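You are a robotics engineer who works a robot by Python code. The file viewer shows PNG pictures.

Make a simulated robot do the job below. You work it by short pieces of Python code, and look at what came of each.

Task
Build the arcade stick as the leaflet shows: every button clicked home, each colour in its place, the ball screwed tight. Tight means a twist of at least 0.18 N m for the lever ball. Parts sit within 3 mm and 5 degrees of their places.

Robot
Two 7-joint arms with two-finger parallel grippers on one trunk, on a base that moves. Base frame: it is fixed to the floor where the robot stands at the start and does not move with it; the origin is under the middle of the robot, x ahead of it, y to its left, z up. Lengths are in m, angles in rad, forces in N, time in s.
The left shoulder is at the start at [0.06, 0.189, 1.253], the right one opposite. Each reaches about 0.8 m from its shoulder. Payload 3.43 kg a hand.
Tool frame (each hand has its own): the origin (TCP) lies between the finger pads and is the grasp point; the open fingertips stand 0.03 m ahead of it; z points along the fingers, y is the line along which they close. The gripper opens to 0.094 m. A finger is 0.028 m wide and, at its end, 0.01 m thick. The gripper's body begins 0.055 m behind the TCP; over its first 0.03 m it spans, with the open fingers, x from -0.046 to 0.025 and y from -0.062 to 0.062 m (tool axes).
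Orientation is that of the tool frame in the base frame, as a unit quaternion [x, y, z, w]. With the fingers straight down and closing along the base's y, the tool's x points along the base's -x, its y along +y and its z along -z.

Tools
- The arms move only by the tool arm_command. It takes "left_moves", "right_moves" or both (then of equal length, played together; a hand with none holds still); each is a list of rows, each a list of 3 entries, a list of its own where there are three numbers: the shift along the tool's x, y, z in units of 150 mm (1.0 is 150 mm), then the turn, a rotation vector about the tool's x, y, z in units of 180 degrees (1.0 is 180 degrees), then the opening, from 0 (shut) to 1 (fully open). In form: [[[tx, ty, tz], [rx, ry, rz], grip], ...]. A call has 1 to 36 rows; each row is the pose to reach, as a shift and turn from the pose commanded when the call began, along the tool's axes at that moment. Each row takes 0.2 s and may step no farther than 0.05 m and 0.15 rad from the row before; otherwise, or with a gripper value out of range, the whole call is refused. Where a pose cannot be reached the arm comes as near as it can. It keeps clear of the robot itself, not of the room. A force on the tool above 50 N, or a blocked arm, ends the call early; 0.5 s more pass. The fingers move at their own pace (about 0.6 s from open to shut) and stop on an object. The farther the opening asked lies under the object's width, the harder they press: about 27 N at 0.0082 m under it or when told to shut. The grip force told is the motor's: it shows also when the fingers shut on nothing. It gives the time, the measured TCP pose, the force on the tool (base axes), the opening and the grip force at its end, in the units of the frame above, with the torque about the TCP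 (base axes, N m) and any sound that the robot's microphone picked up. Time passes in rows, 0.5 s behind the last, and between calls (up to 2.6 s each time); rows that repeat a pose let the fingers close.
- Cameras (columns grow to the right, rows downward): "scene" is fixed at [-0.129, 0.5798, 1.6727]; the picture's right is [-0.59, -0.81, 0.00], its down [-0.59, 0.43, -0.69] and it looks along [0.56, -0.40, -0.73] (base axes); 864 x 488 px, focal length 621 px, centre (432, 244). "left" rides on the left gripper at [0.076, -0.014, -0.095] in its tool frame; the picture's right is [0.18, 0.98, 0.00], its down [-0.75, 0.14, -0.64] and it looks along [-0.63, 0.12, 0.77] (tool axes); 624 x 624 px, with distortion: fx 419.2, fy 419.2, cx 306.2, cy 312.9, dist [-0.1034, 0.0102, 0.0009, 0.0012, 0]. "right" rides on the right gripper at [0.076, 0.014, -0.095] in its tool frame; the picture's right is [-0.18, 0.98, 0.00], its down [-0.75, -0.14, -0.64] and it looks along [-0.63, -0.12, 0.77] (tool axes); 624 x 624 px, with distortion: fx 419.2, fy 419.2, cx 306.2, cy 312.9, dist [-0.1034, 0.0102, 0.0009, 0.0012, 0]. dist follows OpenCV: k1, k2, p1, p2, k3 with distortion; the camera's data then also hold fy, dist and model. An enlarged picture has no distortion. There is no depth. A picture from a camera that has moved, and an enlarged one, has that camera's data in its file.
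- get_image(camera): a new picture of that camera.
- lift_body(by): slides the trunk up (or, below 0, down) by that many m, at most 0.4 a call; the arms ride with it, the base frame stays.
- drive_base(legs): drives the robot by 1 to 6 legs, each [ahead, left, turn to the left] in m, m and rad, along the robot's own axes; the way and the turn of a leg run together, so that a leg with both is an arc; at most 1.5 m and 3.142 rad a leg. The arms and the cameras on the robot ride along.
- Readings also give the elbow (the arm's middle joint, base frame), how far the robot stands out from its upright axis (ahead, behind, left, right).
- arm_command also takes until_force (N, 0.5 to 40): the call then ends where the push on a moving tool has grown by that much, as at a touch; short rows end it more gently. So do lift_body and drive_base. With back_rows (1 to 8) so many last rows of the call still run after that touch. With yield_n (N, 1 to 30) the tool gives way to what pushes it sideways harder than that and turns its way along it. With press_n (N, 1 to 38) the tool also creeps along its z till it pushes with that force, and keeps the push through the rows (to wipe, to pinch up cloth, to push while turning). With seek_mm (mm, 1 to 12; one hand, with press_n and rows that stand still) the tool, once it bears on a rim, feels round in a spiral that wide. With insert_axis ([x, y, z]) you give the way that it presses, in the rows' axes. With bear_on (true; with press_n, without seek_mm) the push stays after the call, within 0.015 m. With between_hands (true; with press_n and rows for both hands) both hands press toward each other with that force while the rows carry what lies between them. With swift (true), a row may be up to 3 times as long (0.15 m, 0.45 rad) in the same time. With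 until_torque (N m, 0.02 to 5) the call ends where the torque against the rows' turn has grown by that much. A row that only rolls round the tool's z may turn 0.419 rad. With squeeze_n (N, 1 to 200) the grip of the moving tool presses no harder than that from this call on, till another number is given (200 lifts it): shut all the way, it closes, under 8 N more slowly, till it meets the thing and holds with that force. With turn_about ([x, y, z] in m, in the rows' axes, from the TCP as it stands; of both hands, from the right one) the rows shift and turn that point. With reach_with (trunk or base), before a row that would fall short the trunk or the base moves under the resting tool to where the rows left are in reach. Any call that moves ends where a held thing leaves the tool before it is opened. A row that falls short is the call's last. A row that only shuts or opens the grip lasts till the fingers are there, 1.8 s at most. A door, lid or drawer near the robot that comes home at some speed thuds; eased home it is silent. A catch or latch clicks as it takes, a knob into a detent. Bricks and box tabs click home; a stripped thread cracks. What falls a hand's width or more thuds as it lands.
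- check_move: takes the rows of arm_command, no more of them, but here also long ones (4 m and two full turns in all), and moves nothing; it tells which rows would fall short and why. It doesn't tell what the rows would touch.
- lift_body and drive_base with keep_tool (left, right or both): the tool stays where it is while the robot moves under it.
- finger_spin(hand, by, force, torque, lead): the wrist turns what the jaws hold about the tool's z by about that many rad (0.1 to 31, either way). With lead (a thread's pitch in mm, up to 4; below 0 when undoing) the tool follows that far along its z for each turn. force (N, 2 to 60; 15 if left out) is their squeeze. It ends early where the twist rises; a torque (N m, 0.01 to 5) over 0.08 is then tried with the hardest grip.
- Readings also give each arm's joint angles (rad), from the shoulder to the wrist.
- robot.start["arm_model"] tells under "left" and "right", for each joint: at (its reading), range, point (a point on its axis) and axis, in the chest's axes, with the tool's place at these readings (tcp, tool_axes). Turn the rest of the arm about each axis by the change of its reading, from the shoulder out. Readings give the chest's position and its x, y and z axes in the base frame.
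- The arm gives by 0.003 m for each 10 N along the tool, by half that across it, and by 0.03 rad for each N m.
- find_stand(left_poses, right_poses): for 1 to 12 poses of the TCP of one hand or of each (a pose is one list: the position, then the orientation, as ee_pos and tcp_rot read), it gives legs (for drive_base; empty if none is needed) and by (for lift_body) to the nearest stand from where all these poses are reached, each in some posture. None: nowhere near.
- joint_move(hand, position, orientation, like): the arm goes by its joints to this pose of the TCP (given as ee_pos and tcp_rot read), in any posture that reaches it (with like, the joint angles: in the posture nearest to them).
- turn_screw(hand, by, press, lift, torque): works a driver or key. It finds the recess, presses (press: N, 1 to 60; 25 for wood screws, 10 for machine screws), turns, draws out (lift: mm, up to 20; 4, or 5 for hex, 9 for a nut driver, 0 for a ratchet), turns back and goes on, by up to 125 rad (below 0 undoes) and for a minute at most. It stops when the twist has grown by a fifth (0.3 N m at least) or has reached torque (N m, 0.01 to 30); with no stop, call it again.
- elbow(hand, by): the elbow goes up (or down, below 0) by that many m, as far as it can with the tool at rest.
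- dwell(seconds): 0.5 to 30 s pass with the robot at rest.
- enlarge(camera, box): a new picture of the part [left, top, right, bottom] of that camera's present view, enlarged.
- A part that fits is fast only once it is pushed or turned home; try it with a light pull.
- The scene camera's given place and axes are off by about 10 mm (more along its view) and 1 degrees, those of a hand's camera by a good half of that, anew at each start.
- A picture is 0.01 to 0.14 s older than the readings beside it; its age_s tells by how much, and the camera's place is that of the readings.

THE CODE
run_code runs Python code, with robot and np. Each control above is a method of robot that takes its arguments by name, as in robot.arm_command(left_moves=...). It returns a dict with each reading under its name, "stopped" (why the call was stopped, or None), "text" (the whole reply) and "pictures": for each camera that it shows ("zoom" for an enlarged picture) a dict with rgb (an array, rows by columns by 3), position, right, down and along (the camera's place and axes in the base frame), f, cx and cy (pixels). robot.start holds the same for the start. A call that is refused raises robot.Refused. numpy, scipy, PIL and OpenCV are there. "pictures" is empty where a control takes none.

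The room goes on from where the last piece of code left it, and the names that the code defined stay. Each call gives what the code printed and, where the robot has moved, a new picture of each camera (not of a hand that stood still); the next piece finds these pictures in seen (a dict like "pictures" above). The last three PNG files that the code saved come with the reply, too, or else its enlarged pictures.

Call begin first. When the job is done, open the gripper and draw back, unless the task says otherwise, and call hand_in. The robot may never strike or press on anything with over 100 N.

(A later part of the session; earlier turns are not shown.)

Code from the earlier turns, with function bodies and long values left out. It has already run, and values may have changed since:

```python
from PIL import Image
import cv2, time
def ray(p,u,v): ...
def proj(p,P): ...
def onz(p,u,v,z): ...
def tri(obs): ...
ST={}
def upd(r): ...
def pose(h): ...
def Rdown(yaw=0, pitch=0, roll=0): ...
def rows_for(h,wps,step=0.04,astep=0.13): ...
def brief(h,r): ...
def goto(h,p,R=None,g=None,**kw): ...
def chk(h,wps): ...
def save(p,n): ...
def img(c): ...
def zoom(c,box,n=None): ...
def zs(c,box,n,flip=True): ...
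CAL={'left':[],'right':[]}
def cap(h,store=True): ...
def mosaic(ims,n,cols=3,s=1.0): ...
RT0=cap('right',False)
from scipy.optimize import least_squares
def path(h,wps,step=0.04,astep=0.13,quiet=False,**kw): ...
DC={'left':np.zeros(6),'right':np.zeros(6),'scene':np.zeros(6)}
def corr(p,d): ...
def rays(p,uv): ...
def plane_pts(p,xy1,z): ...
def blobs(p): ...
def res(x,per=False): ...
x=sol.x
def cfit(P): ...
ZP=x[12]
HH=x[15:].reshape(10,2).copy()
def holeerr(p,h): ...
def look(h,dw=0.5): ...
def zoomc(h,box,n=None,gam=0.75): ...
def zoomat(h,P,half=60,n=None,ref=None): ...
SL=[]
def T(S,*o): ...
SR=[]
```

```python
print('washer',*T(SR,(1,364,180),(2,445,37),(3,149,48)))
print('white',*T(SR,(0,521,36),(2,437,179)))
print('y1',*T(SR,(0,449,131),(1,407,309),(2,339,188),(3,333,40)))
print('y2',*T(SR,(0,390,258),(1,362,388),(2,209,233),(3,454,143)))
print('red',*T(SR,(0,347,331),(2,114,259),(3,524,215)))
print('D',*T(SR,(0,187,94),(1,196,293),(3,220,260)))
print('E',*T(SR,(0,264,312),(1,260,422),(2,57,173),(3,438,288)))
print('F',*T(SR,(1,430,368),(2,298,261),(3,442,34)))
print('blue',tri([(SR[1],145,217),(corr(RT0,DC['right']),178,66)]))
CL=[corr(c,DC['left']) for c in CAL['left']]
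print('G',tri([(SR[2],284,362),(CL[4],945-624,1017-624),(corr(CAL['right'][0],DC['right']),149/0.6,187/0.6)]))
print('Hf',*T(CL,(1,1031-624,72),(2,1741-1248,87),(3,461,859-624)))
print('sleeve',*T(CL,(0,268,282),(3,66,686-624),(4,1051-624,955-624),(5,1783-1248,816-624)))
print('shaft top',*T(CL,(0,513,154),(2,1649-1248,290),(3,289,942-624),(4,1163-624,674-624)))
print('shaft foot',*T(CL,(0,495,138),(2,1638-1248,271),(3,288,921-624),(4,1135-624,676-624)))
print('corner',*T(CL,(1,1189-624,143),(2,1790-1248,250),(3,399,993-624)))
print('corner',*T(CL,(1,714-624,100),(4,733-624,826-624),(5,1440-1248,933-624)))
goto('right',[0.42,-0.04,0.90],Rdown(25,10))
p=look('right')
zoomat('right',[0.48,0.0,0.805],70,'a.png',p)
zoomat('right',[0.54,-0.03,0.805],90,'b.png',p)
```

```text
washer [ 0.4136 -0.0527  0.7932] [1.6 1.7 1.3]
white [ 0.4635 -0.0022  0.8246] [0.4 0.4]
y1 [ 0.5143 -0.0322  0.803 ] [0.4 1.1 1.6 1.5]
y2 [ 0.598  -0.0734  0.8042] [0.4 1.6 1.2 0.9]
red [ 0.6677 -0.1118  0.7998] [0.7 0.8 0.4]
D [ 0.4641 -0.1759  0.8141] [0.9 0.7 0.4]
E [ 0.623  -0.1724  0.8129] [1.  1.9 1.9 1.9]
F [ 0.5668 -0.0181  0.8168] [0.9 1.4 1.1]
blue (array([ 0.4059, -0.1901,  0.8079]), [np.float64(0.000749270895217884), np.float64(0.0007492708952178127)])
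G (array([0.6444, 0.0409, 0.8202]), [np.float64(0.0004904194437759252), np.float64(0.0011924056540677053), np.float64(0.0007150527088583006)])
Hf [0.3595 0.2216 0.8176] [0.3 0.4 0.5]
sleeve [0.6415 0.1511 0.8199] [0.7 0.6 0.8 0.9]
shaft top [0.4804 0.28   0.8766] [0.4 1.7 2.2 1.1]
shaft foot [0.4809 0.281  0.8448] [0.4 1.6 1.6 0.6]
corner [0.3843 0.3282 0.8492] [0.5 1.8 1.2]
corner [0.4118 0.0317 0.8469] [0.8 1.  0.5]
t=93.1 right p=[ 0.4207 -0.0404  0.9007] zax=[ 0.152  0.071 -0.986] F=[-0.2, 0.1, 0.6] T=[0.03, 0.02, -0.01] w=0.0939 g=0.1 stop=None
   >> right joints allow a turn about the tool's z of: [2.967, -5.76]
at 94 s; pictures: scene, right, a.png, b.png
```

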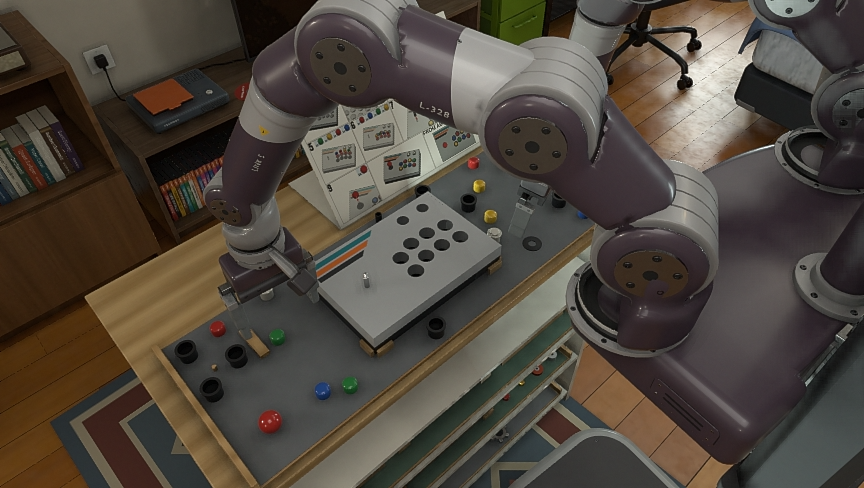

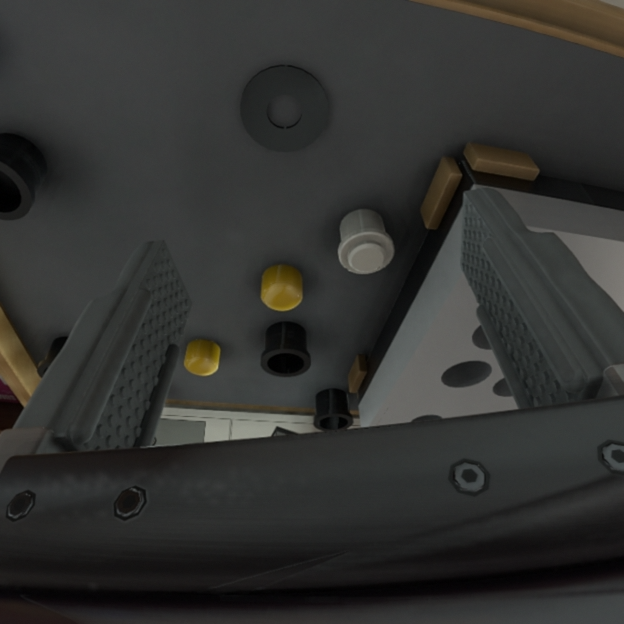

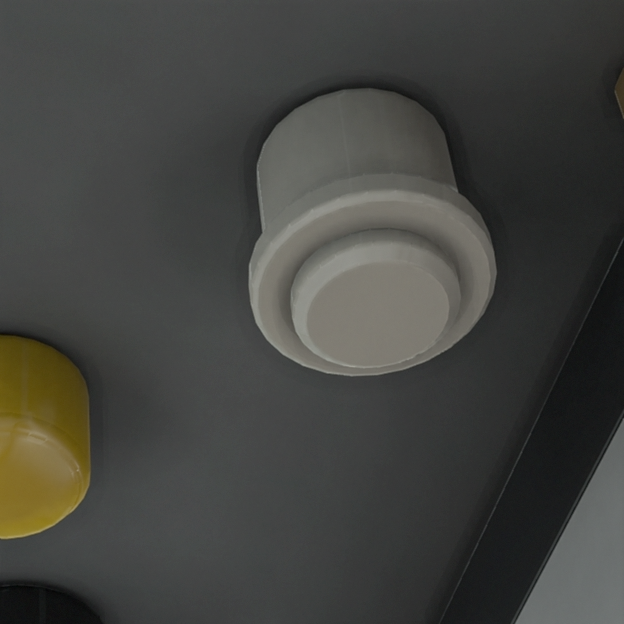

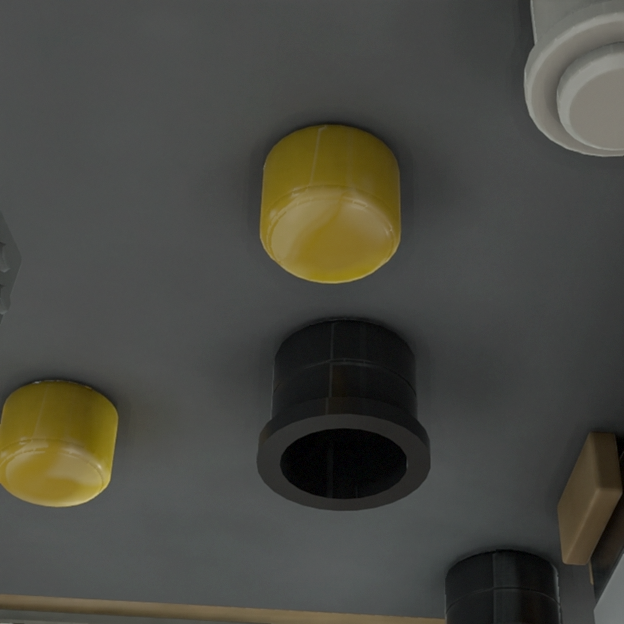

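```python
ZV=look('right')
path('right',[([0.43,-0.10,0.90],Rdown(0,0),0.0),([0.52,-0.12,0.85],Rdown(0,0),0.0)])
goto('right',[0.52,-0.12,0.835],Rdown(0,0))
r=goto('right',[0.52,-0.12,0.812],Rdown(0,0),step=0.002,until_force=3)
upd(robot.dwell(seconds=0.5));print(ST['right_ee_pos'],ST['right_ft_force'])
save(look('right')  ,'a.png')
goto('right',[0.52,-0.12,0.93],Rdown(0,0))
goto('left',[0.43,0.44,0.835],Rdown(0,0),0.0)
goto('left',[0.43,0.44,0.835],Rdown(0,0))
r=goto('left',[0.43,0.44,0.812],Rdown(0,0),step=0.002,until_force=3)
upd(robot.dwell(seconds=0.5));print(ST['left_ee_pos'],ST['left_ft_force'])
save(look('left'),'b.png')
path('left',[([0.43,0.44,0.95],None),([0.425,0.15,0.95],None),([0.425,0.15,0.89],None)])
r=goto('left',[0.425,0.15,0.865],Rdown(0,0),step=0.002,until_force=3)
upd(robot.dwell(seconds=0.5));print(ST['left_ee_pos'],ST['left_ft_force'])
p=look('left');print(holeerr(img('left'),'left'))
goto('left',[0.425,0.15,0.93],Rdown(0,0))
```

```text
t=96.8 right p=[ 0.5184 -0.1189  0.8483] zax=[-0.     0.004 -1.   ] F=[0.6, -0.5, -0.3] T=[-0.04, 0.02, 0.03] w=0.0 g=19.3 stop=None
   >> right joints allow a turn about the tool's z of: [2.793, -3.142]
t=97.5 right p=[ 0.5225 -0.1218  0.8352] zax=[ 0.004 -0.002 -1.   ] F=[-0.6, 0.1, 0.3] T=[-0.02, -0.06, -0.03] w=0.0 g=19.5 stop=None
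   >> right joints allow a turn about the tool's z of: [2.793, -3.142]
t=99.6 right p=[ 0.5198 -0.1208  0.8247] zax=[ 0.004 -0.002 -1.   ] F=[-1.0, 0.3, 1.5] T=[-0.01, 0.02, -0.02] w=0.0 g=19.2 stop=stopped in row 8 (right hand): the force on the tool changed by as much as was asked; the commanded pose now lies on the row's line, as far along as the tool got
   >> right joints allow a turn about the tool's z of: [2.793, -3.142] | stopped in row 8 (right hand): the force on the tool changed by as much as was asked; the commanded pose now lies on the row's line, as far along as the tool got
[0.5198, -0.1208, 0.8247] [-1.7, -0.6, 1.1]
t=101.5 right p=[ 0.5208 -0.1184  0.932 ] zax=[ 0.     0.004 -1.   ] F=[-0.5, -0.1, -0.3] T=[-0.01, 0.01, 0.04] w=0.0 g=19.3 stop=None
   >> right joints allow a turn about the tool's z of: [2.793, -3.142]
t=103.0 left p=[0.4312 0.439  0.8337] zax=[ 0.004 -0.    -1.   ] F=[-0.9, -0.4, 0.3] T=[0.03, -0.02, -0.02] w=0.0 g=20.4 stop=None
   >> left joints allow a turn about the tool's z of: [2.269, -3.491]
t=103.6 left p=[0.4292 0.441  0.835 ] zax=[-0.004  0.004 -1.   ] F=[-0.1, -0.1, -0.1] T=[0.01, 0.0, -0.01] w=0.0 g=20.0 stop=None
   >> left joints allow a turn about the tool's z of: [2.269, -3.491]
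t=105.6 left p=[0.4297 0.4408 0.8256] zax=[-0.004  0.004 -1.   ] F=[-0.2, -0.3, 0.1] T=[0.01, 0.02, -0.02] w=0.0 g=20.2 stop=stopped in row 8 (left hand): the force on the tool changed by as much as was asked; the commanded pose now lies on the row's line, as far along as the tool got
   >> left joints allow a turn about the tool's z of: [2.269, -3.491] | stopped in row 8 (left hand): the force on the tool changed by as much as was asked; the commanded pose now lies on the row's line, as far along as the tool got
[0.4297, 0.4408, 0.8257] [0.4, 0.1, 0.2]
t=109.8 left p=[0.4271 0.149  0.8892] zax=[-0.002 -0.002 -1.   ] F=[0.0, -0.1, 0.6] T=[0.03, -0.04, -0.04] w=0.0 g=19.8 stop=None
   >> left joints allow a turn about the tool's z of: [3.142, -2.793]
t=112.0 left p=[0.4254 0.1495 0.8765] zax=[ 0.  0. -1.] F=[0.5, 1.0, 2.0] T=[0.03, -0.02, -0.02] w=0.0 g=19.7 stop=stopped in row 9 (left hand): the force on the tool changed by as much as was asked; the commanded pose now lies on the row's line, as far along as the tool got
   >> left joints allow a turn about the tool's z of: [3.142, -2.793] | stopped in row 9 (left hand): the force on the tool changed by as much as was asked; the commanded pose now lies on the row's line, as far along as the tool got
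[0.4254, 0.1495, 0.8765] [1.4, -0.2, 0.6]
(array([0.41, 0.9 ]), array([0.05, 0.04]), 2)
t=114.5 left p=[0.4252 0.1515 0.9311] zax=[-0.002 -0.002 -1.   ] F=[-0.2, -0.3, -0.1] T=[0.02, -0.02, 0.01] w=0.0 g=19.8 stop=None
   >> left joints allow a turn about the tool's z of: [3.142, -2.793]
at 115 s; pictures: scene, right, left, a.png, b.png
```

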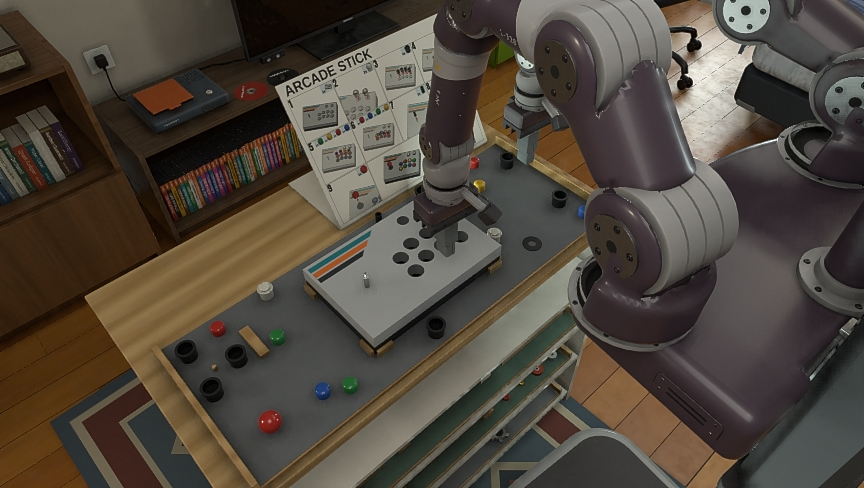

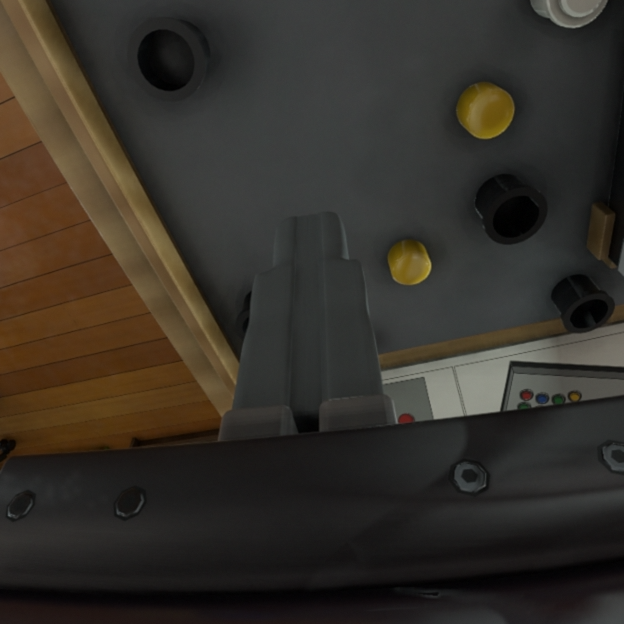

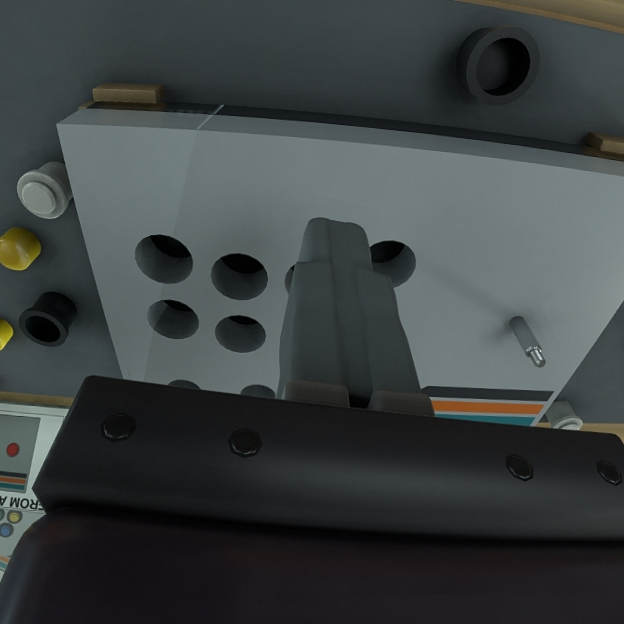

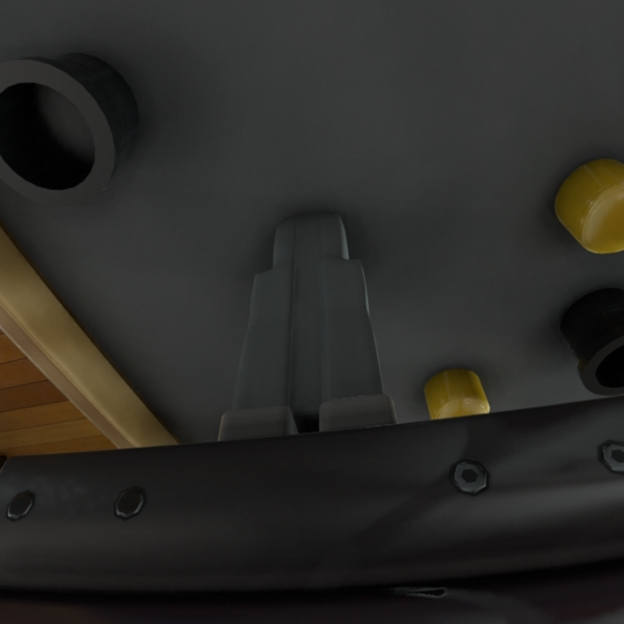

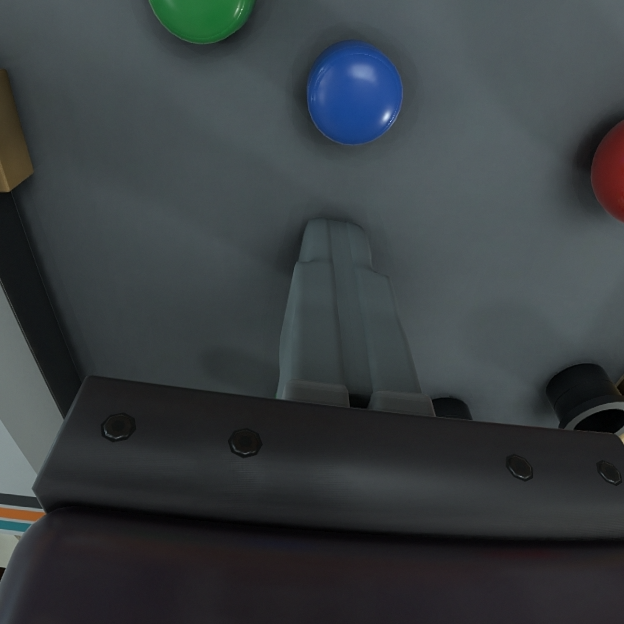

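```python
ZM=0.7953
def brief(h,r):
    p,R=pose(h); t=r['text']
    print(f"t={ST['time']} {h} p={p} z={R.apply([0,0,1])[:2].round(3)} F={ST[h+'_ft_force']} T={ST[h+'_wrist_torque']} w={ST[h+'_width']} g={ST[h+'_grip_force']}", ('STOP:'+r['stopped'][:150]) if r['stopped'] else '')
    known=('time','left_','right_','trunk travel','robot x','stands out','chest','left joints allow','right joints allow')
    ex=[l for l in t.split('\n') if not l.startswith(known) and l.strip() and l!=r['stopped']]
    if ex: print('   >>',' | '.join(ex))
def circ(c,r,n=72,a0=0,a1=2*np.pi):
    a=np.linspace(a0,a1,n); return np.array(c)+r*np.c_[np.cos(a),np.sin(a),0*a]
def overlay(p,curves,n=None,gam=0.7,pts=None):
    a=np.ascontiguousarray((255*(p['rgb']/255.)**gam).astype(np.uint8))
    cols=[(255,0,255),(0,255,255),(255,255,0),(0,255,0),(255,80,0)]
    for i,c in enumerate(curves):
        for u,v in proj(p,c): 
            if 0<=u<a.shape[1] and 0<=v<a.shape[0]: cv2.circle(a,(int(round(u)),int(round(v))),1,cols[i%5],-1)
    if n: Image.fromarray(a).save(n)
    return a
path('left',[([0.50,0.40,0.95],Rdown(0,0),0.6),([0.565,0.414,0.89],Rdown(0,0))])
p=look('left')
Z1=zoomat('left',[0.607,0.413,0.81],55,'a.png',p)
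goto('left',[0.575,0.43,0.89],Rdown(-70,0))
p=look('left')
Z2=zoomat('left',[0.607,0.413,0.81],55,'b.png',p)
```

```text
t=117.1 left p=[0.5638 0.4149 0.89  ] z=[0.    0.002] F=[-0.4, 0.0, 0.1] T=[-0.01, -0.02, 0.02] w=0.0564 g=0.0 
t=119.8 left p=[0.5684 0.4229 0.8908] z=[-0.002  0.001] F=[-0.6, -0.3, 0.5] T=[0.0, -0.02, 0.01] w=0.0564 g=0.0 
   >> left hand out of reach, approached as far as the arm can: row 6 (row 6: joint 6 at its end (1 is at the shoulder); short by 0.003 m and 0.07 rad)
at 120 s; pictures: scene, left, a.png, b.png
```

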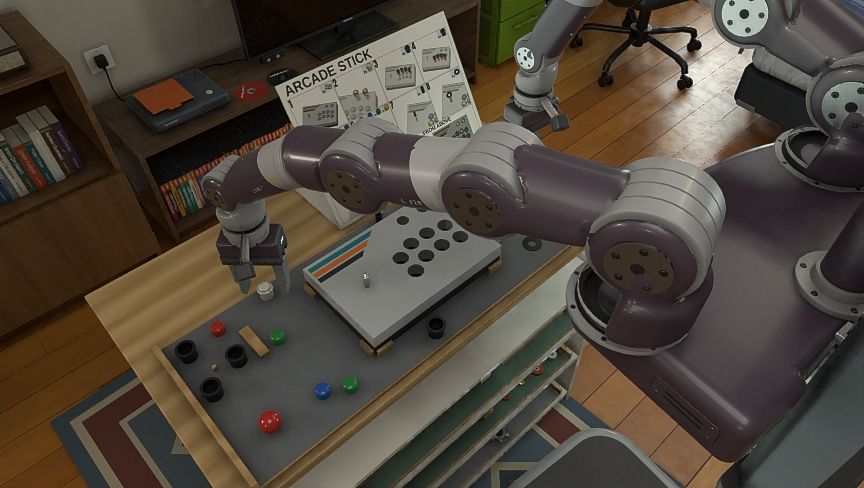

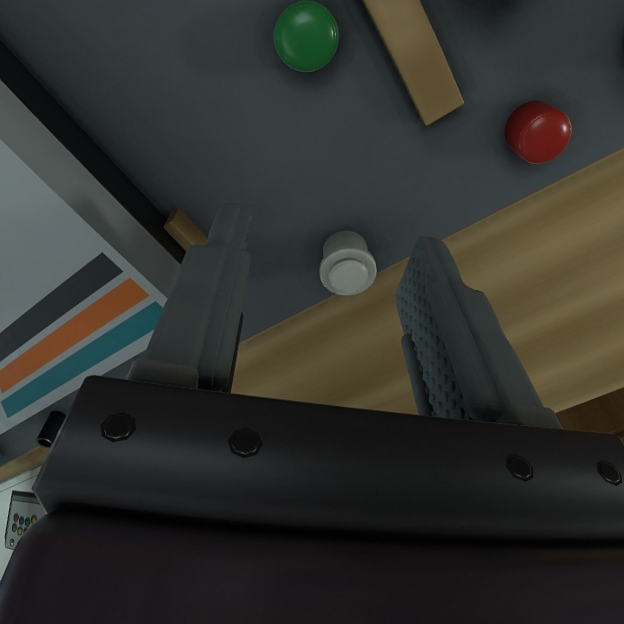

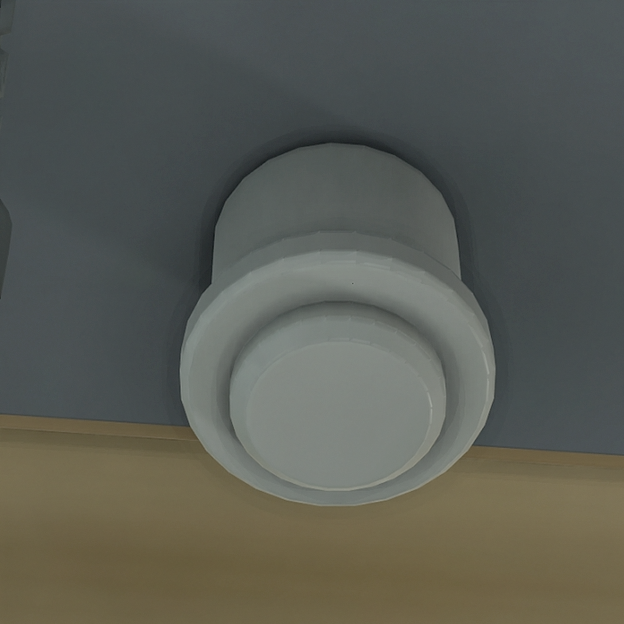

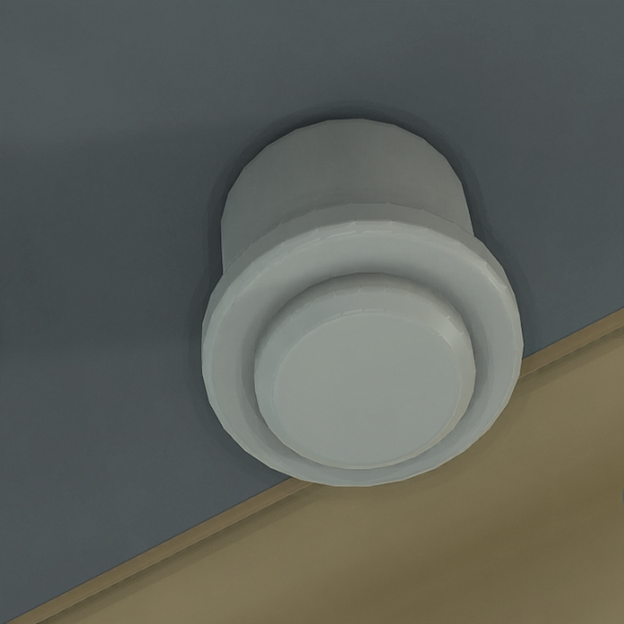

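```python
goto('left',[0.50,0.40,0.93],Rdown(0,0))
def fitprof(p,sets,x0):
    # sets: list of pixel lists; first is the base on the mat; unknown z,r for the others
    R_=[rays(p,s) for s in sets]
    def f(x):
        o=[]
        for i,xy in enumerate(R_):
            z=ZM if i==0 else x[3+2*(i-1)]; r=x[2] if i==0 else x[4+2*(i-1)]
            o.append(np.linalg.norm(plane_pts(p,xy,z)[:,:2]-x[:2],axis=1)-r)
        return np.concatenate(o)*1000
    s=least_squares(f,x0,x_scale=0.001);return s.x,np.std(s.fun)
print(fitprof(Z1,[[(216,226),(243,179),(301,147),(332,142),(396,157),(441,195),(454,220)],[(181,372),(200,316),(250,272),(330,250),(420,268),(480,322),(494,390),(460,458),(400,495),(330,506),(250,484),(195,432)],[(246,415),(275,360),(340,341),(405,362),(431,410),(405,470),(340,489),(270,465)]],[0.607,0.413,0.012,0.815,0.014,0.82,0.008]))
q=[0,1,0,0]
for L,Rr in [([[0.607,0.413,0.84]+q],None),([[0.644,0.041,0.84]+q],None),([[0.6415,0.151,0.84]+q],None),(None,[[0.668,-0.112,0.835]+q]),([[0.58,0.087,0.88]+q],None),([[0.54,0.59,0.84]+q],None),(None,[[0.58,0.087,0.88]+q,[0.4985,0.195,0.88]+q])]:
    kw={}
    if L: kw['left_poses']=L
    if Rr: kw['right_poses']=Rr
    print(L,Rr,robot.find_stand(**kw)['text'])
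zoom('scene',[400,280,864,488],'a.png')
save(CL[3],'b.png');save(CL[5],'c.png')
```

```text
t=122.0 left p=[0.5013 0.4005 0.9298] z=[ 0.006 -0.002] F=[-0.4, 0.5, 0.7] T=[-0.02, -0.01, 0.0] w=0.0564 g=0.0 
(array([0.6086, 0.4155, 0.0117, 0.8171, 0.0141, 0.8221, 0.0082]), np.float64(0.0758539453135847))
[[0.607, 0.413, 0.84, 0, 1, 0, 0]] None legs: [[0.0, 0.15, 0.0], [0.0, 0.0, -0.524]]
by: -0.2
[[0.644, 0.041, 0.84, 0, 1, 0, 0]] None legs: [[0.0, 0.0, -1.047]]
by: -0.1
[[0.6415, 0.151, 0.84, 0, 1, 0, 0]] None legs: [[0.0, 0.0, -1.047]]
by: -0.1
None [[0.668, -0.112, 0.835, 0, 1, 0, 0]] legs: [[0.0, 0.0, 1.047]]
by: -0.2
[[0.58, 0.087, 0.88, 0, 1, 0, 0]] None legs: [[0.075, 0.0, 0.0]]
by: -0.1
[[0.54, 0.59, 0.84, 0, 1, 0, 0]] None legs: [[0.0, 0.225, 0.0], [0.0, 0.0, -0.262]]
by: -0.2
None [[0.58, 0.087, 0.88, 0, 1, 0, 0], [0.4985, 0.195, 0.88, 0, 1, 0, 0]] legs: [[0.0, 0.075, 0.0], [0.0, 0.0, 0.524]]
by: -0.1
at 122 s; pictures: scene, left, a.png, b.png, c.png
```

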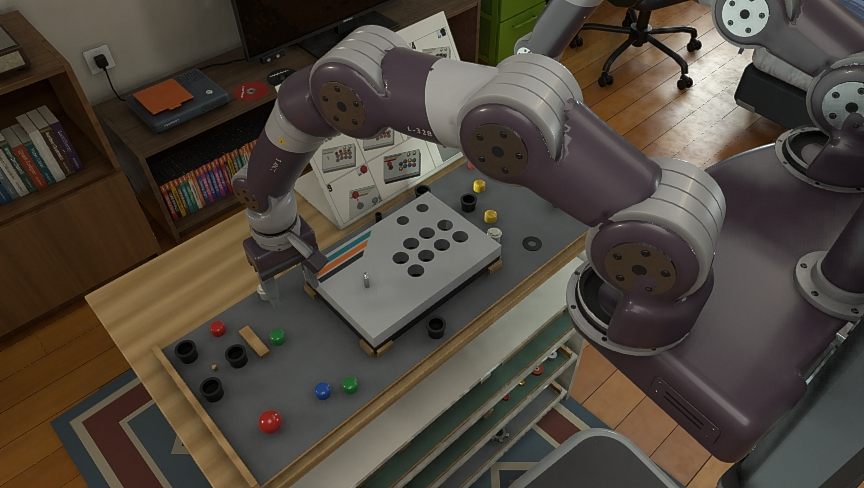

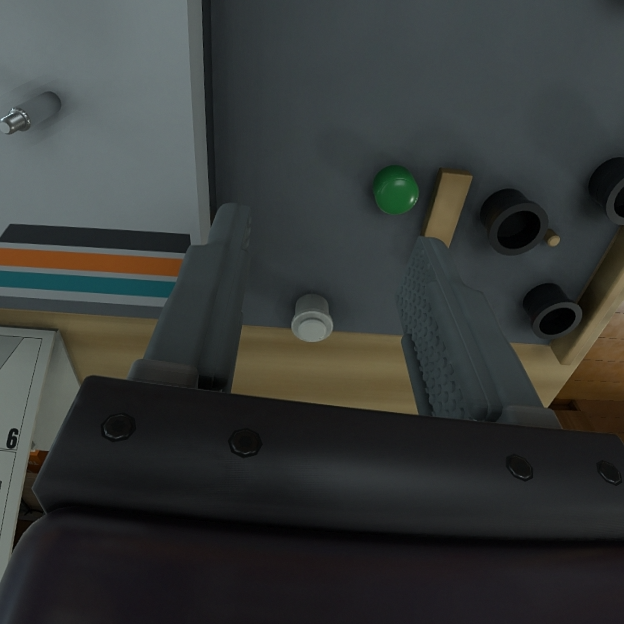

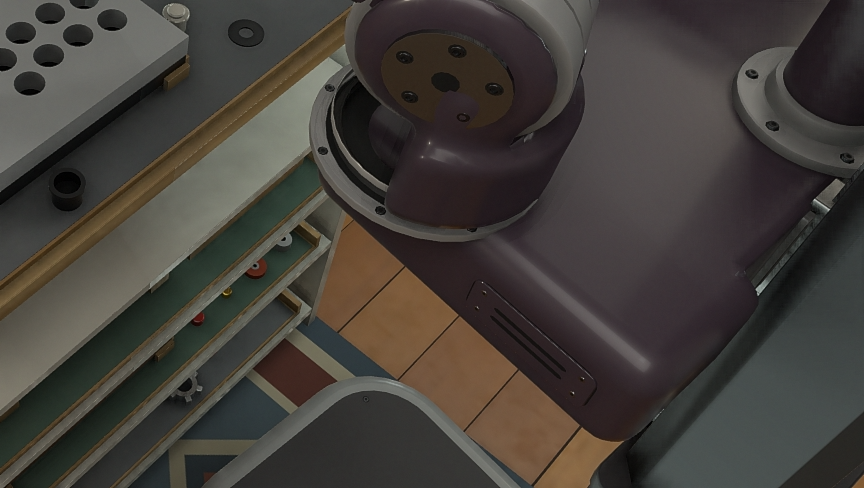

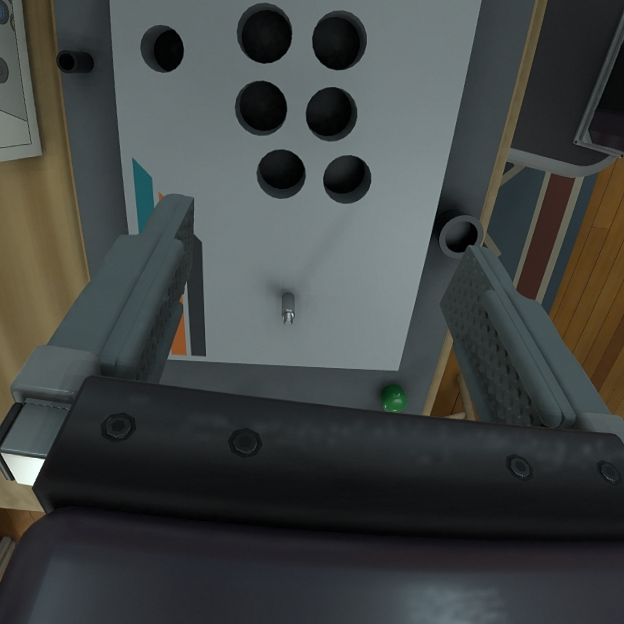

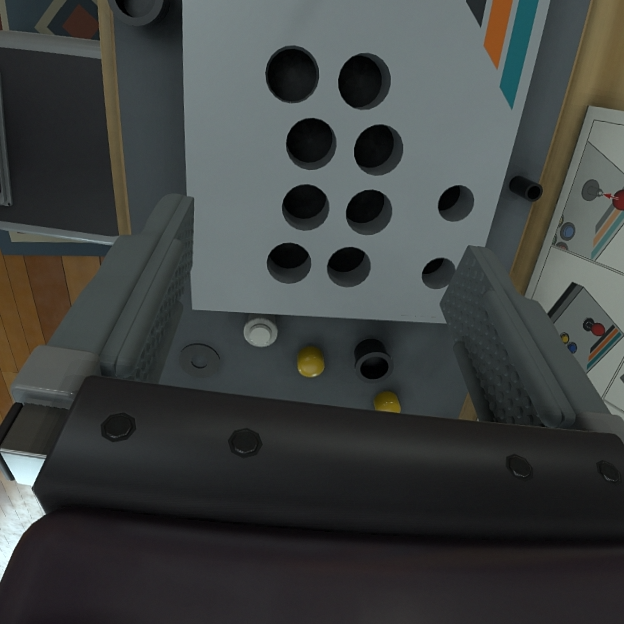

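```python
SC=img('scene')
for z in (0.1,0.2,0.3): print(z,onz(SC,600,428,z),onz(SC,513,486,z),onz(SC,675,486,z))
print('unit foot',onz(SC,568,398,0.0),onz(SC,568,398,0.05))
print('table edge',onz(SC,400,400,0.79),onz(SC,560,272,0.79))
print('table edge L',onz(SL[1],200,32,0.79),onz(SL[1],400,52,0.79),onz(SL[1],592,85,0.79),'R',onz(SR[1],14,183,0.79),onz(SR[1],400,45,0.79))
goto('left',[0.30,0.36,1.05],Rdown(0,0))
goto('left',[0.28,0.33,1.05],Rdown(-90,0))
pb=look('left');save(pb,'a.png')
goto('left',[0.28,0.33,1.05],Rdown(-90,-25))
pb2=look('left');save(pb2,'b.png')
```

```text
0.1 [ 0.2486 -0.2607  0.1   ] [0.2679 0.0359 0.1   ] [ 0.0251 -0.2978  0.1   ]
0.2 [ 0.2246 -0.2073  0.2   ] [0.2427 0.0705 0.2   ] [ 0.0153 -0.242   0.2   ]
0.3 [ 0.2006 -0.1538  0.3   ] [0.2174 0.1051 0.3   ] [ 0.0055 -0.1862  0.3   ]
unit foot [ 0.397 -0.308  0.   ] [ 0.3813 -0.2815  0.05  ]
table edge [0.3023 0.3286 0.79  ] [ 0.3474 -0.0639  0.79  ]
table edge L [0.2993 0.3971 0.79  ] [0.2907 0.5065 0.79  ] [0.2815 0.6257 0.79  ] R [ 0.3707 -0.2782  0.79  ] [ 0.3431 -0.0274  0.79  ]
t=123.6 left p=[0.2981 0.3592 1.0513] z=[ 0.01  -0.002] F=[-0.1, 0.6, 0.6] T=[0.01, -0.01, 0.01] w=0.0564 g=0.0 
t=127.1 left p=[0.2795 0.3311 1.0483] z=[-0.008  0.003] F=[0.6, -1.4, 0.3] T=[-0.02, 0.01, -0.03] w=0.0564 g=0.1 
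t=128.9 left p=[0.2806 0.3301 1.0511] z=[-0.003  0.425] F=[-0.2, 0.1, 0.4] T=[0.02, 0.0, -0.01] w=0.0564 g=0.0
at 129 s; pictures: scene, left, a.png, b.png
```

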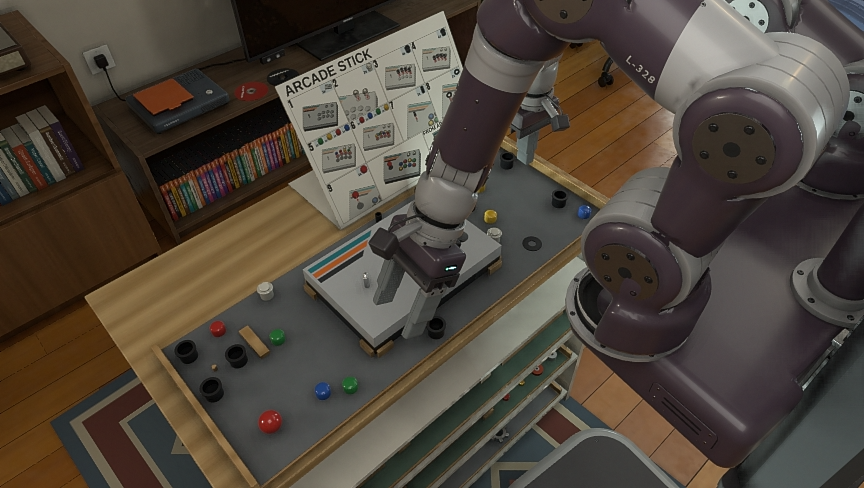

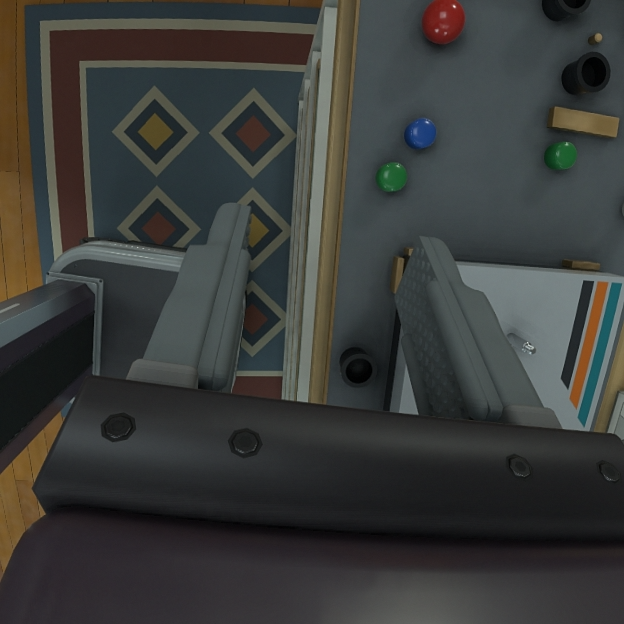

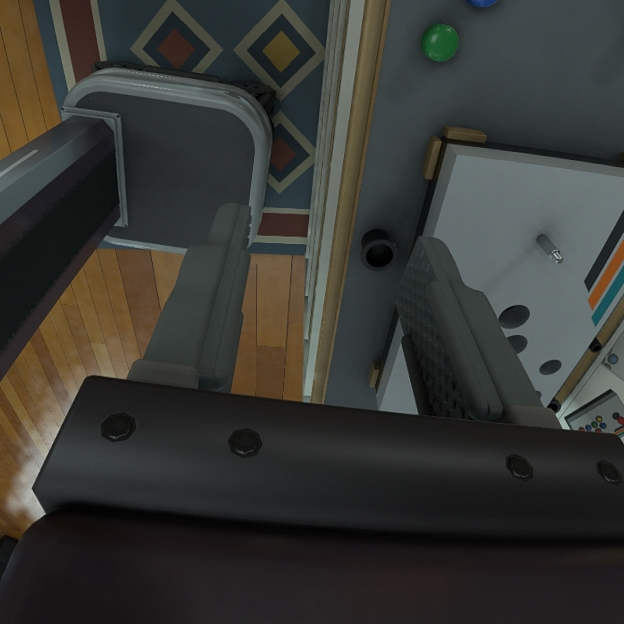

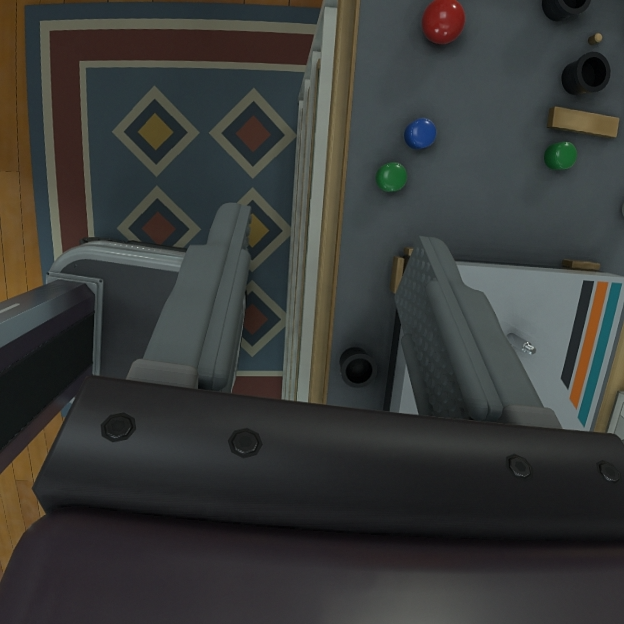

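```python
for z in (0.0,0.1,0.15,0.2,0.25,0.3): print(z,'base front',onz(pb2,270,150,z),onz(pb2,259,225,z),'wheel',onz(pb2,275,100,z),'scene',onz(SC,540,462,z),'shelf',onz(pb2,320,120,z),onz(pb2,304,330,z))
goto('left',[0.36,0.33,1.02],Rdown(0,0))
goto('right',[0.38,-0.2,1.02],Rdown(0,0))
print(ST['stands out'],ST['chest position'])
```

```text
0.0 base front [0.2316 0.4819 0.    ] [0.2301 0.2814 0.    ] wheel [0.2259 0.6093 0.    ] scene [ 0.2997 -0.1039  0.    ] shelf [0.3504 0.5797 0.    ] [ 0.4007 -0.0002  0.    ]
0.1 base front [0.2338 0.4713 0.1   ] [0.2324 0.288  0.1   ] wheel [0.2286 0.588  0.1   ] scene [ 0.2741 -0.063   0.1   ] shelf [0.3425 0.5608 0.1   ] [0.3885 0.0304 0.1   ]
0.15 base front [0.2349 0.4661 0.15  ] [0.2336 0.2913 0.15  ] wheel [0.2299 0.5773 0.15  ] scene [ 0.2613 -0.0426  0.15  ] shelf [0.3385 0.5514 0.15  ] [0.3824 0.0457 0.15  ]
0.2 base front [0.236  0.4608 0.2   ] [0.2347 0.2946 0.2   ] wheel [0.2312 0.5666 0.2   ] scene [ 0.2485 -0.0221  0.2   ] shelf [0.3345 0.542  0.2   ] [0.3762 0.061  0.2   ]
0.25 base front [0.2371 0.4556 0.25  ] [0.2359 0.2979 0.25  ] wheel [0.2326 0.5559 0.25  ] scene [ 0.2357 -0.0017  0.25  ] shelf [0.3305 0.5326 0.25  ] [0.3701 0.0763 0.25  ]
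0.3 base front [0.2381 0.4503 0.3   ] [0.237  0.3012 0.3   ] wheel [0.2339 0.5452 0.3   ] scene [0.2228 0.0187 0.3   ] shelf [0.3265 0.5231 0.3   ] [0.364  0.0916 0.3   ]
t=132.3 left p=[0.3619 0.3298 1.0197] z=[-0.002  0.002] F=[0.5, -0.4, 0.2] T=[0.02, 0.05, 0.04] w=0.0564 g=0.0 
t=133.8 right p=[ 0.3783 -0.2     1.0186] z=[-0.     0.004] F=[0.1, -0.2, 1.5] T=[0.03, 0.04, 0.02] w=0.0 g=18.9 
[0.425, 0.23, 0.377, 0.257] [0.0002, -0.0, 1.2727]
at 134 s; pictures: scene, right, left
```

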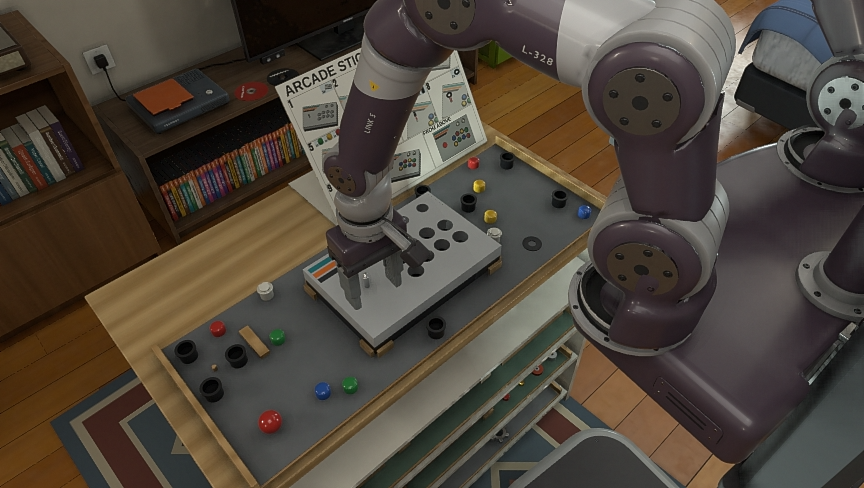

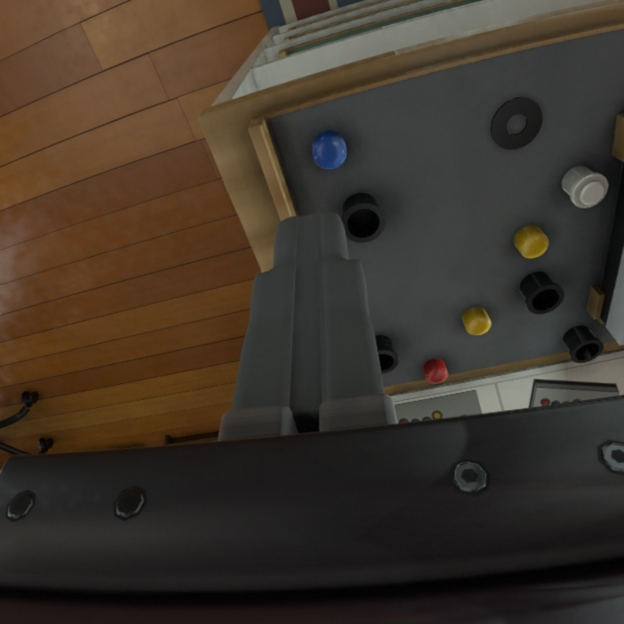

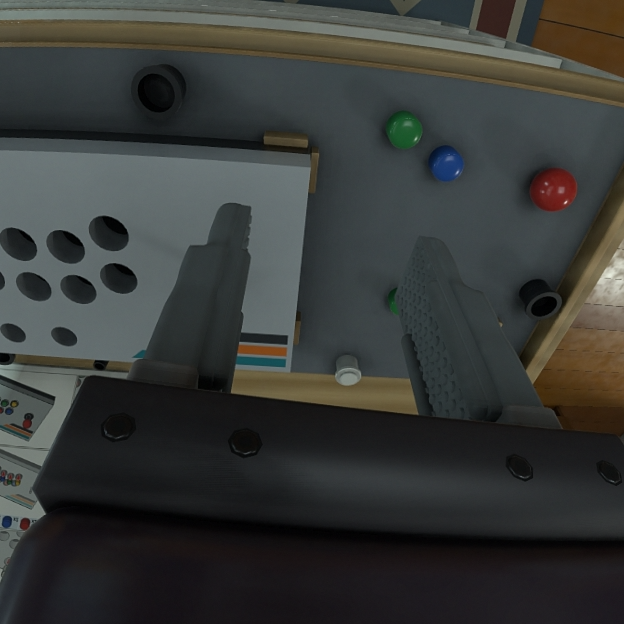

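```python
for z in (0.0,0.1,0.2,0.25,0.3,0.4): print(z,'base front',onz(pb,270,150,z),onz(pb,259,225,z),'wheel',onz(pb,275,100,z),'scene',onz(SC,540,462,z),'shelf',onz(pb,320,120,z),onz(pb,304,330,z))
print(onz(pb,370,60,0.79),onz(pb,315,380,0.79))
```

```text
0.0 base front [0.2231 0.019  0.    ] [ 0.219  -0.2152  0.    ] wheel [0.2189 0.1504 0.    ] scene [ 0.2997 -0.1039  0.    ] shelf [0.342 0.121 0.   ] [ 0.4287 -0.6158  0.    ]
0.1 base front [0.2261 0.0529 0.1   ] [ 0.2223 -0.1609  0.1   ] wheel [0.2222 0.1729 0.1   ] scene [ 0.2741 -0.063   0.1   ] shelf [0.3346 0.146  0.1   ] [ 0.4137 -0.5266  0.1   ]
0.2 base front [0.229  0.0868 0.2   ] [ 0.2256 -0.1066  0.2   ] wheel [0.2255 0.1954 0.2   ] scene [ 0.2485 -0.0221  0.2   ] shelf [0.3272 0.1711 0.2   ] [ 0.3988 -0.4374  0.2   ]
0.25 base front [0.2305 0.1038 0.25  ] [ 0.2273 -0.0794  0.25  ] wheel [0.2272 0.2066 0.25  ] scene [ 0.2357 -0.0017  0.25  ] shelf [0.3235 0.1836 0.25  ] [ 0.3913 -0.3928  0.25  ]
0.3 base front [0.232  0.1207 0.3   ] [ 0.2289 -0.0523  0.3   ] wheel [0.2288 0.2179 0.3   ] scene [0.2228 0.0187 0.3   ] shelf [0.3198 0.1961 0.3   ] [ 0.3838 -0.3482  0.3   ]
0.4 base front [0.2349 0.1546 0.4   ] [0.2323 0.002  0.4   ] wheel [0.2322 0.2403 0.4   ] scene [0.1972 0.0596 0.4   ] shelf [0.3124 0.2211 0.4   ] [ 0.3689 -0.2591  0.4   ]
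[0.3123 0.3701 0.79  ] [0.3395 0.0058 0.79  ]
at 134 s; pictures: none, as the robot has not moved
```

```python
TH=0.098
def uv2xy(u,v): return np.array([u*np.cos(TH)-v*np.sin(TH),u*np.sin(TH)+v*np.cos(TH)])
def xy2uv(x,y): return np.array([x*np.cos(TH)+y*np.sin(TH),-x*np.sin(TH)+y*np.cos(TH)])
def drive_uv(u,v,**kw):
    x,y,a=ST['robot x, y, heading']; d=uv2xy(u,v)-[x,y]
    leg=[d[0]*np.cos(a)+d[1]*np.sin(a),-d[0]*np.sin(a)+d[1]*np.cos(a),0.0]
    legs=[[float(t) for t in leg]]
    if abs(TH-a)>0.015: legs.append([0,0,float(TH-a)])
    r=upd(robot.drive_base(legs=legs,**kw)); brief('left',r)
    x,y,a=ST['robot x, y, heading'];print('base',xy2uv(x,y),a)
drive_uv(0.02,0.10)
drive_uv(0.07,0.10)
r=upd(robot.lift_body(by=-0.05));brief('left',r);brief('right',r);print(ST['chest position'])
```

```text
t=136.0 left p=[0.3396 0.4661 1.0199] z=[0.002 0.002] F=[0.0, 0.4, -0.6] T=[-0.04, 0.0, -0.01] w=0.0564 g=0.1 
base [0.0235 0.1027] 0.102
t=137.6 left p=[0.3863 0.4675 1.0197] z=[0.002 0.002] F=[0.0, 0.6, 0.4] T=[0.02, -0.03, 0.01] w=0.0564 g=0.0 
base [0.0637 0.0981] 0.1
t=138.8 left p=[0.3853 0.4684 0.9697] z=[0.002 0.002] F=[-0.5, 0.6, 0.0] T=[-0.03, 0.02, -0.01] w=0.0564 g=0.0 
t=138.8 right p=[ 0.4549 -0.0567  0.969 ] z=[0.002 0.002] F=[-0.4, -0.5, -0.3] T=[0.0, 0.0, 0.0] w=0.0 g=19.4 
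[0.0609, 0.1052, 1.2252]
at 139 s; pictures: scene, right, left
```

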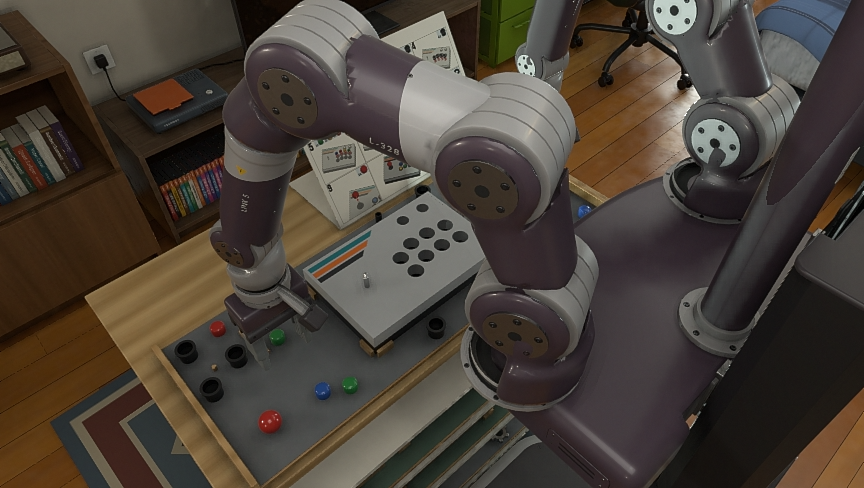

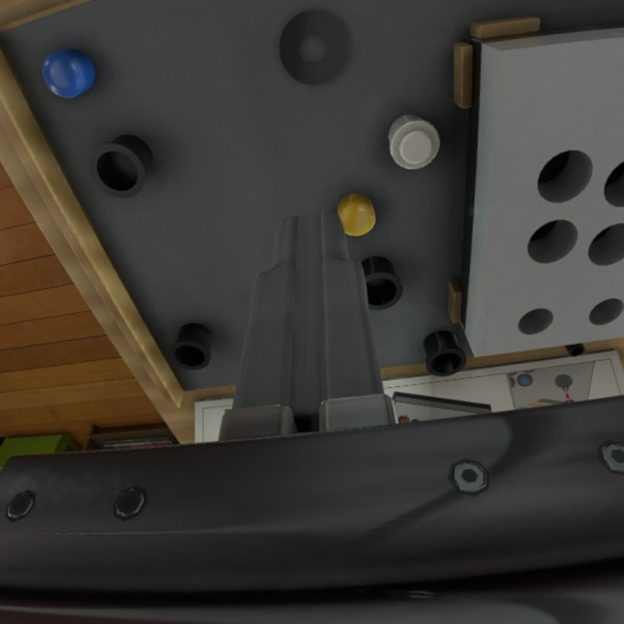

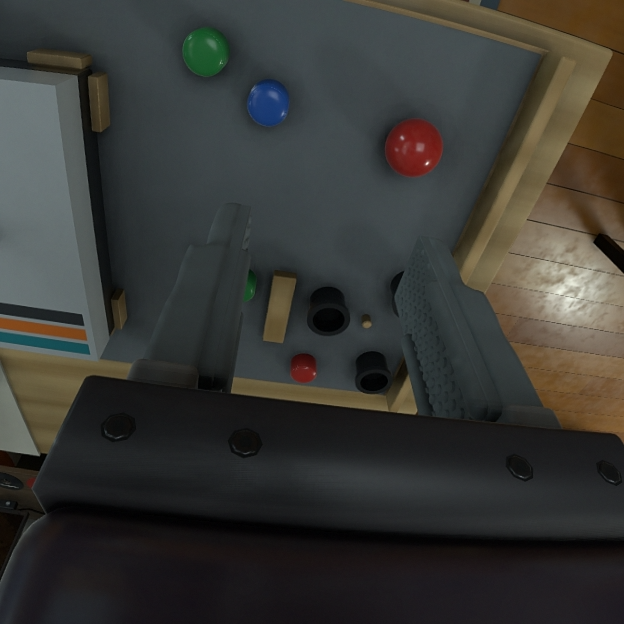

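```python
def toolcurves(p,w):
    P,R=p['ee'];cs=[]
    for s in(-1,1):
        y=s*w/2
        pts=[[0.014,y,z] for z in np.linspace(-0.03,0.03,30)]+[[x,y,0.03] for x in np.linspace(-0.014,0.014,15)]+[[-0.014,y,z] for z in np.linspace(-0.03,0.03,30)]+[[0.014,y+s*t,0.03] for t in np.linspace(0,0.01,6)]
        cs.append(P+R.apply(pts))
    return cs
def herr(h):
    upd(robot.dwell(seconds=0.5)); p=img(h); p=dict(p); p['ee']=pose(h); return p,holeerr(p,h)
path('left',[([0.45,0.30,0.98],Rdown(0,0)),([0.50,0.16,0.97],Rdown(0,0))]);p,e=herr('left');print(e)
z=zoomc('left',[200,160,480,440]);overlay(z,toolcurves(z,ST['left_width']),'a.png')
goto('left',[0.50,0.16,0.95],Rdown(0,0));p,e=herr('left');print(e)
goto('left',[0.48,0.36,0.97],Rdown(0,0))
goto('right',[0.50,0.12,0.97],Rdown(10,0),0.6);p,e=herr('right');print(e)
z=zoomc('right',[170,160,450,440]);overlay(z,toolcurves(z,ST['right_width']),'b.png')
goto('right',[0.50,0.12,0.95],Rdown(10,0));p,e=herr('right');print(e)
```

```text
t=141.8 left p=[0.5014 0.1601 0.9693] z=[-0.002  0.002] F=[-0.5, -0.5, 1.2] T=[0.03, -0.04, 0.01] w=0.0564 g=0.0 
(array([ 0.75, -0.64]), array([0.12, 0.23]), 7)
t=143.1 left p=[0.499  0.1585 0.9494] z=[-0.002  0.002] F=[-0.2, 0.0, -0.8] T=[-0.01, 0.0, 0.04] w=0.0564 g=0.0 
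(array([0.68, 1.77]), array([0.09, 0.11]), 7)
t=145.4 left p=[0.4816 0.3609 0.9697] z=[ 0.004 -0.002] F=[-0.1, -0.1, 0.6] T=[0.03, -0.01, 0.02] w=0.0564 g=0.0 
t=147.1 right p=[0.5007 0.1211 0.9691] z=[0.002 0.   ] F=[0.5, 0.0, 0.3] T=[-0.04, 0.03, -0.02] w=0.0564 g=0.1 
(array([ 0.31, -0.1 ]), array([0.12, 0.23]), 9)
t=148.3 right p=[0.4994 0.1189 0.9479] z=[-0.002 -0.   ] F=[0.6, -0.2, -0.6] T=[0.04, 0.0, -0.03] w=0.0564 g=0.1 
(array([ 0.32, -0.07]), array([0.09, 0.19]), 8)
at 149 s; pictures: scene, right, left, a.png, b.png
```

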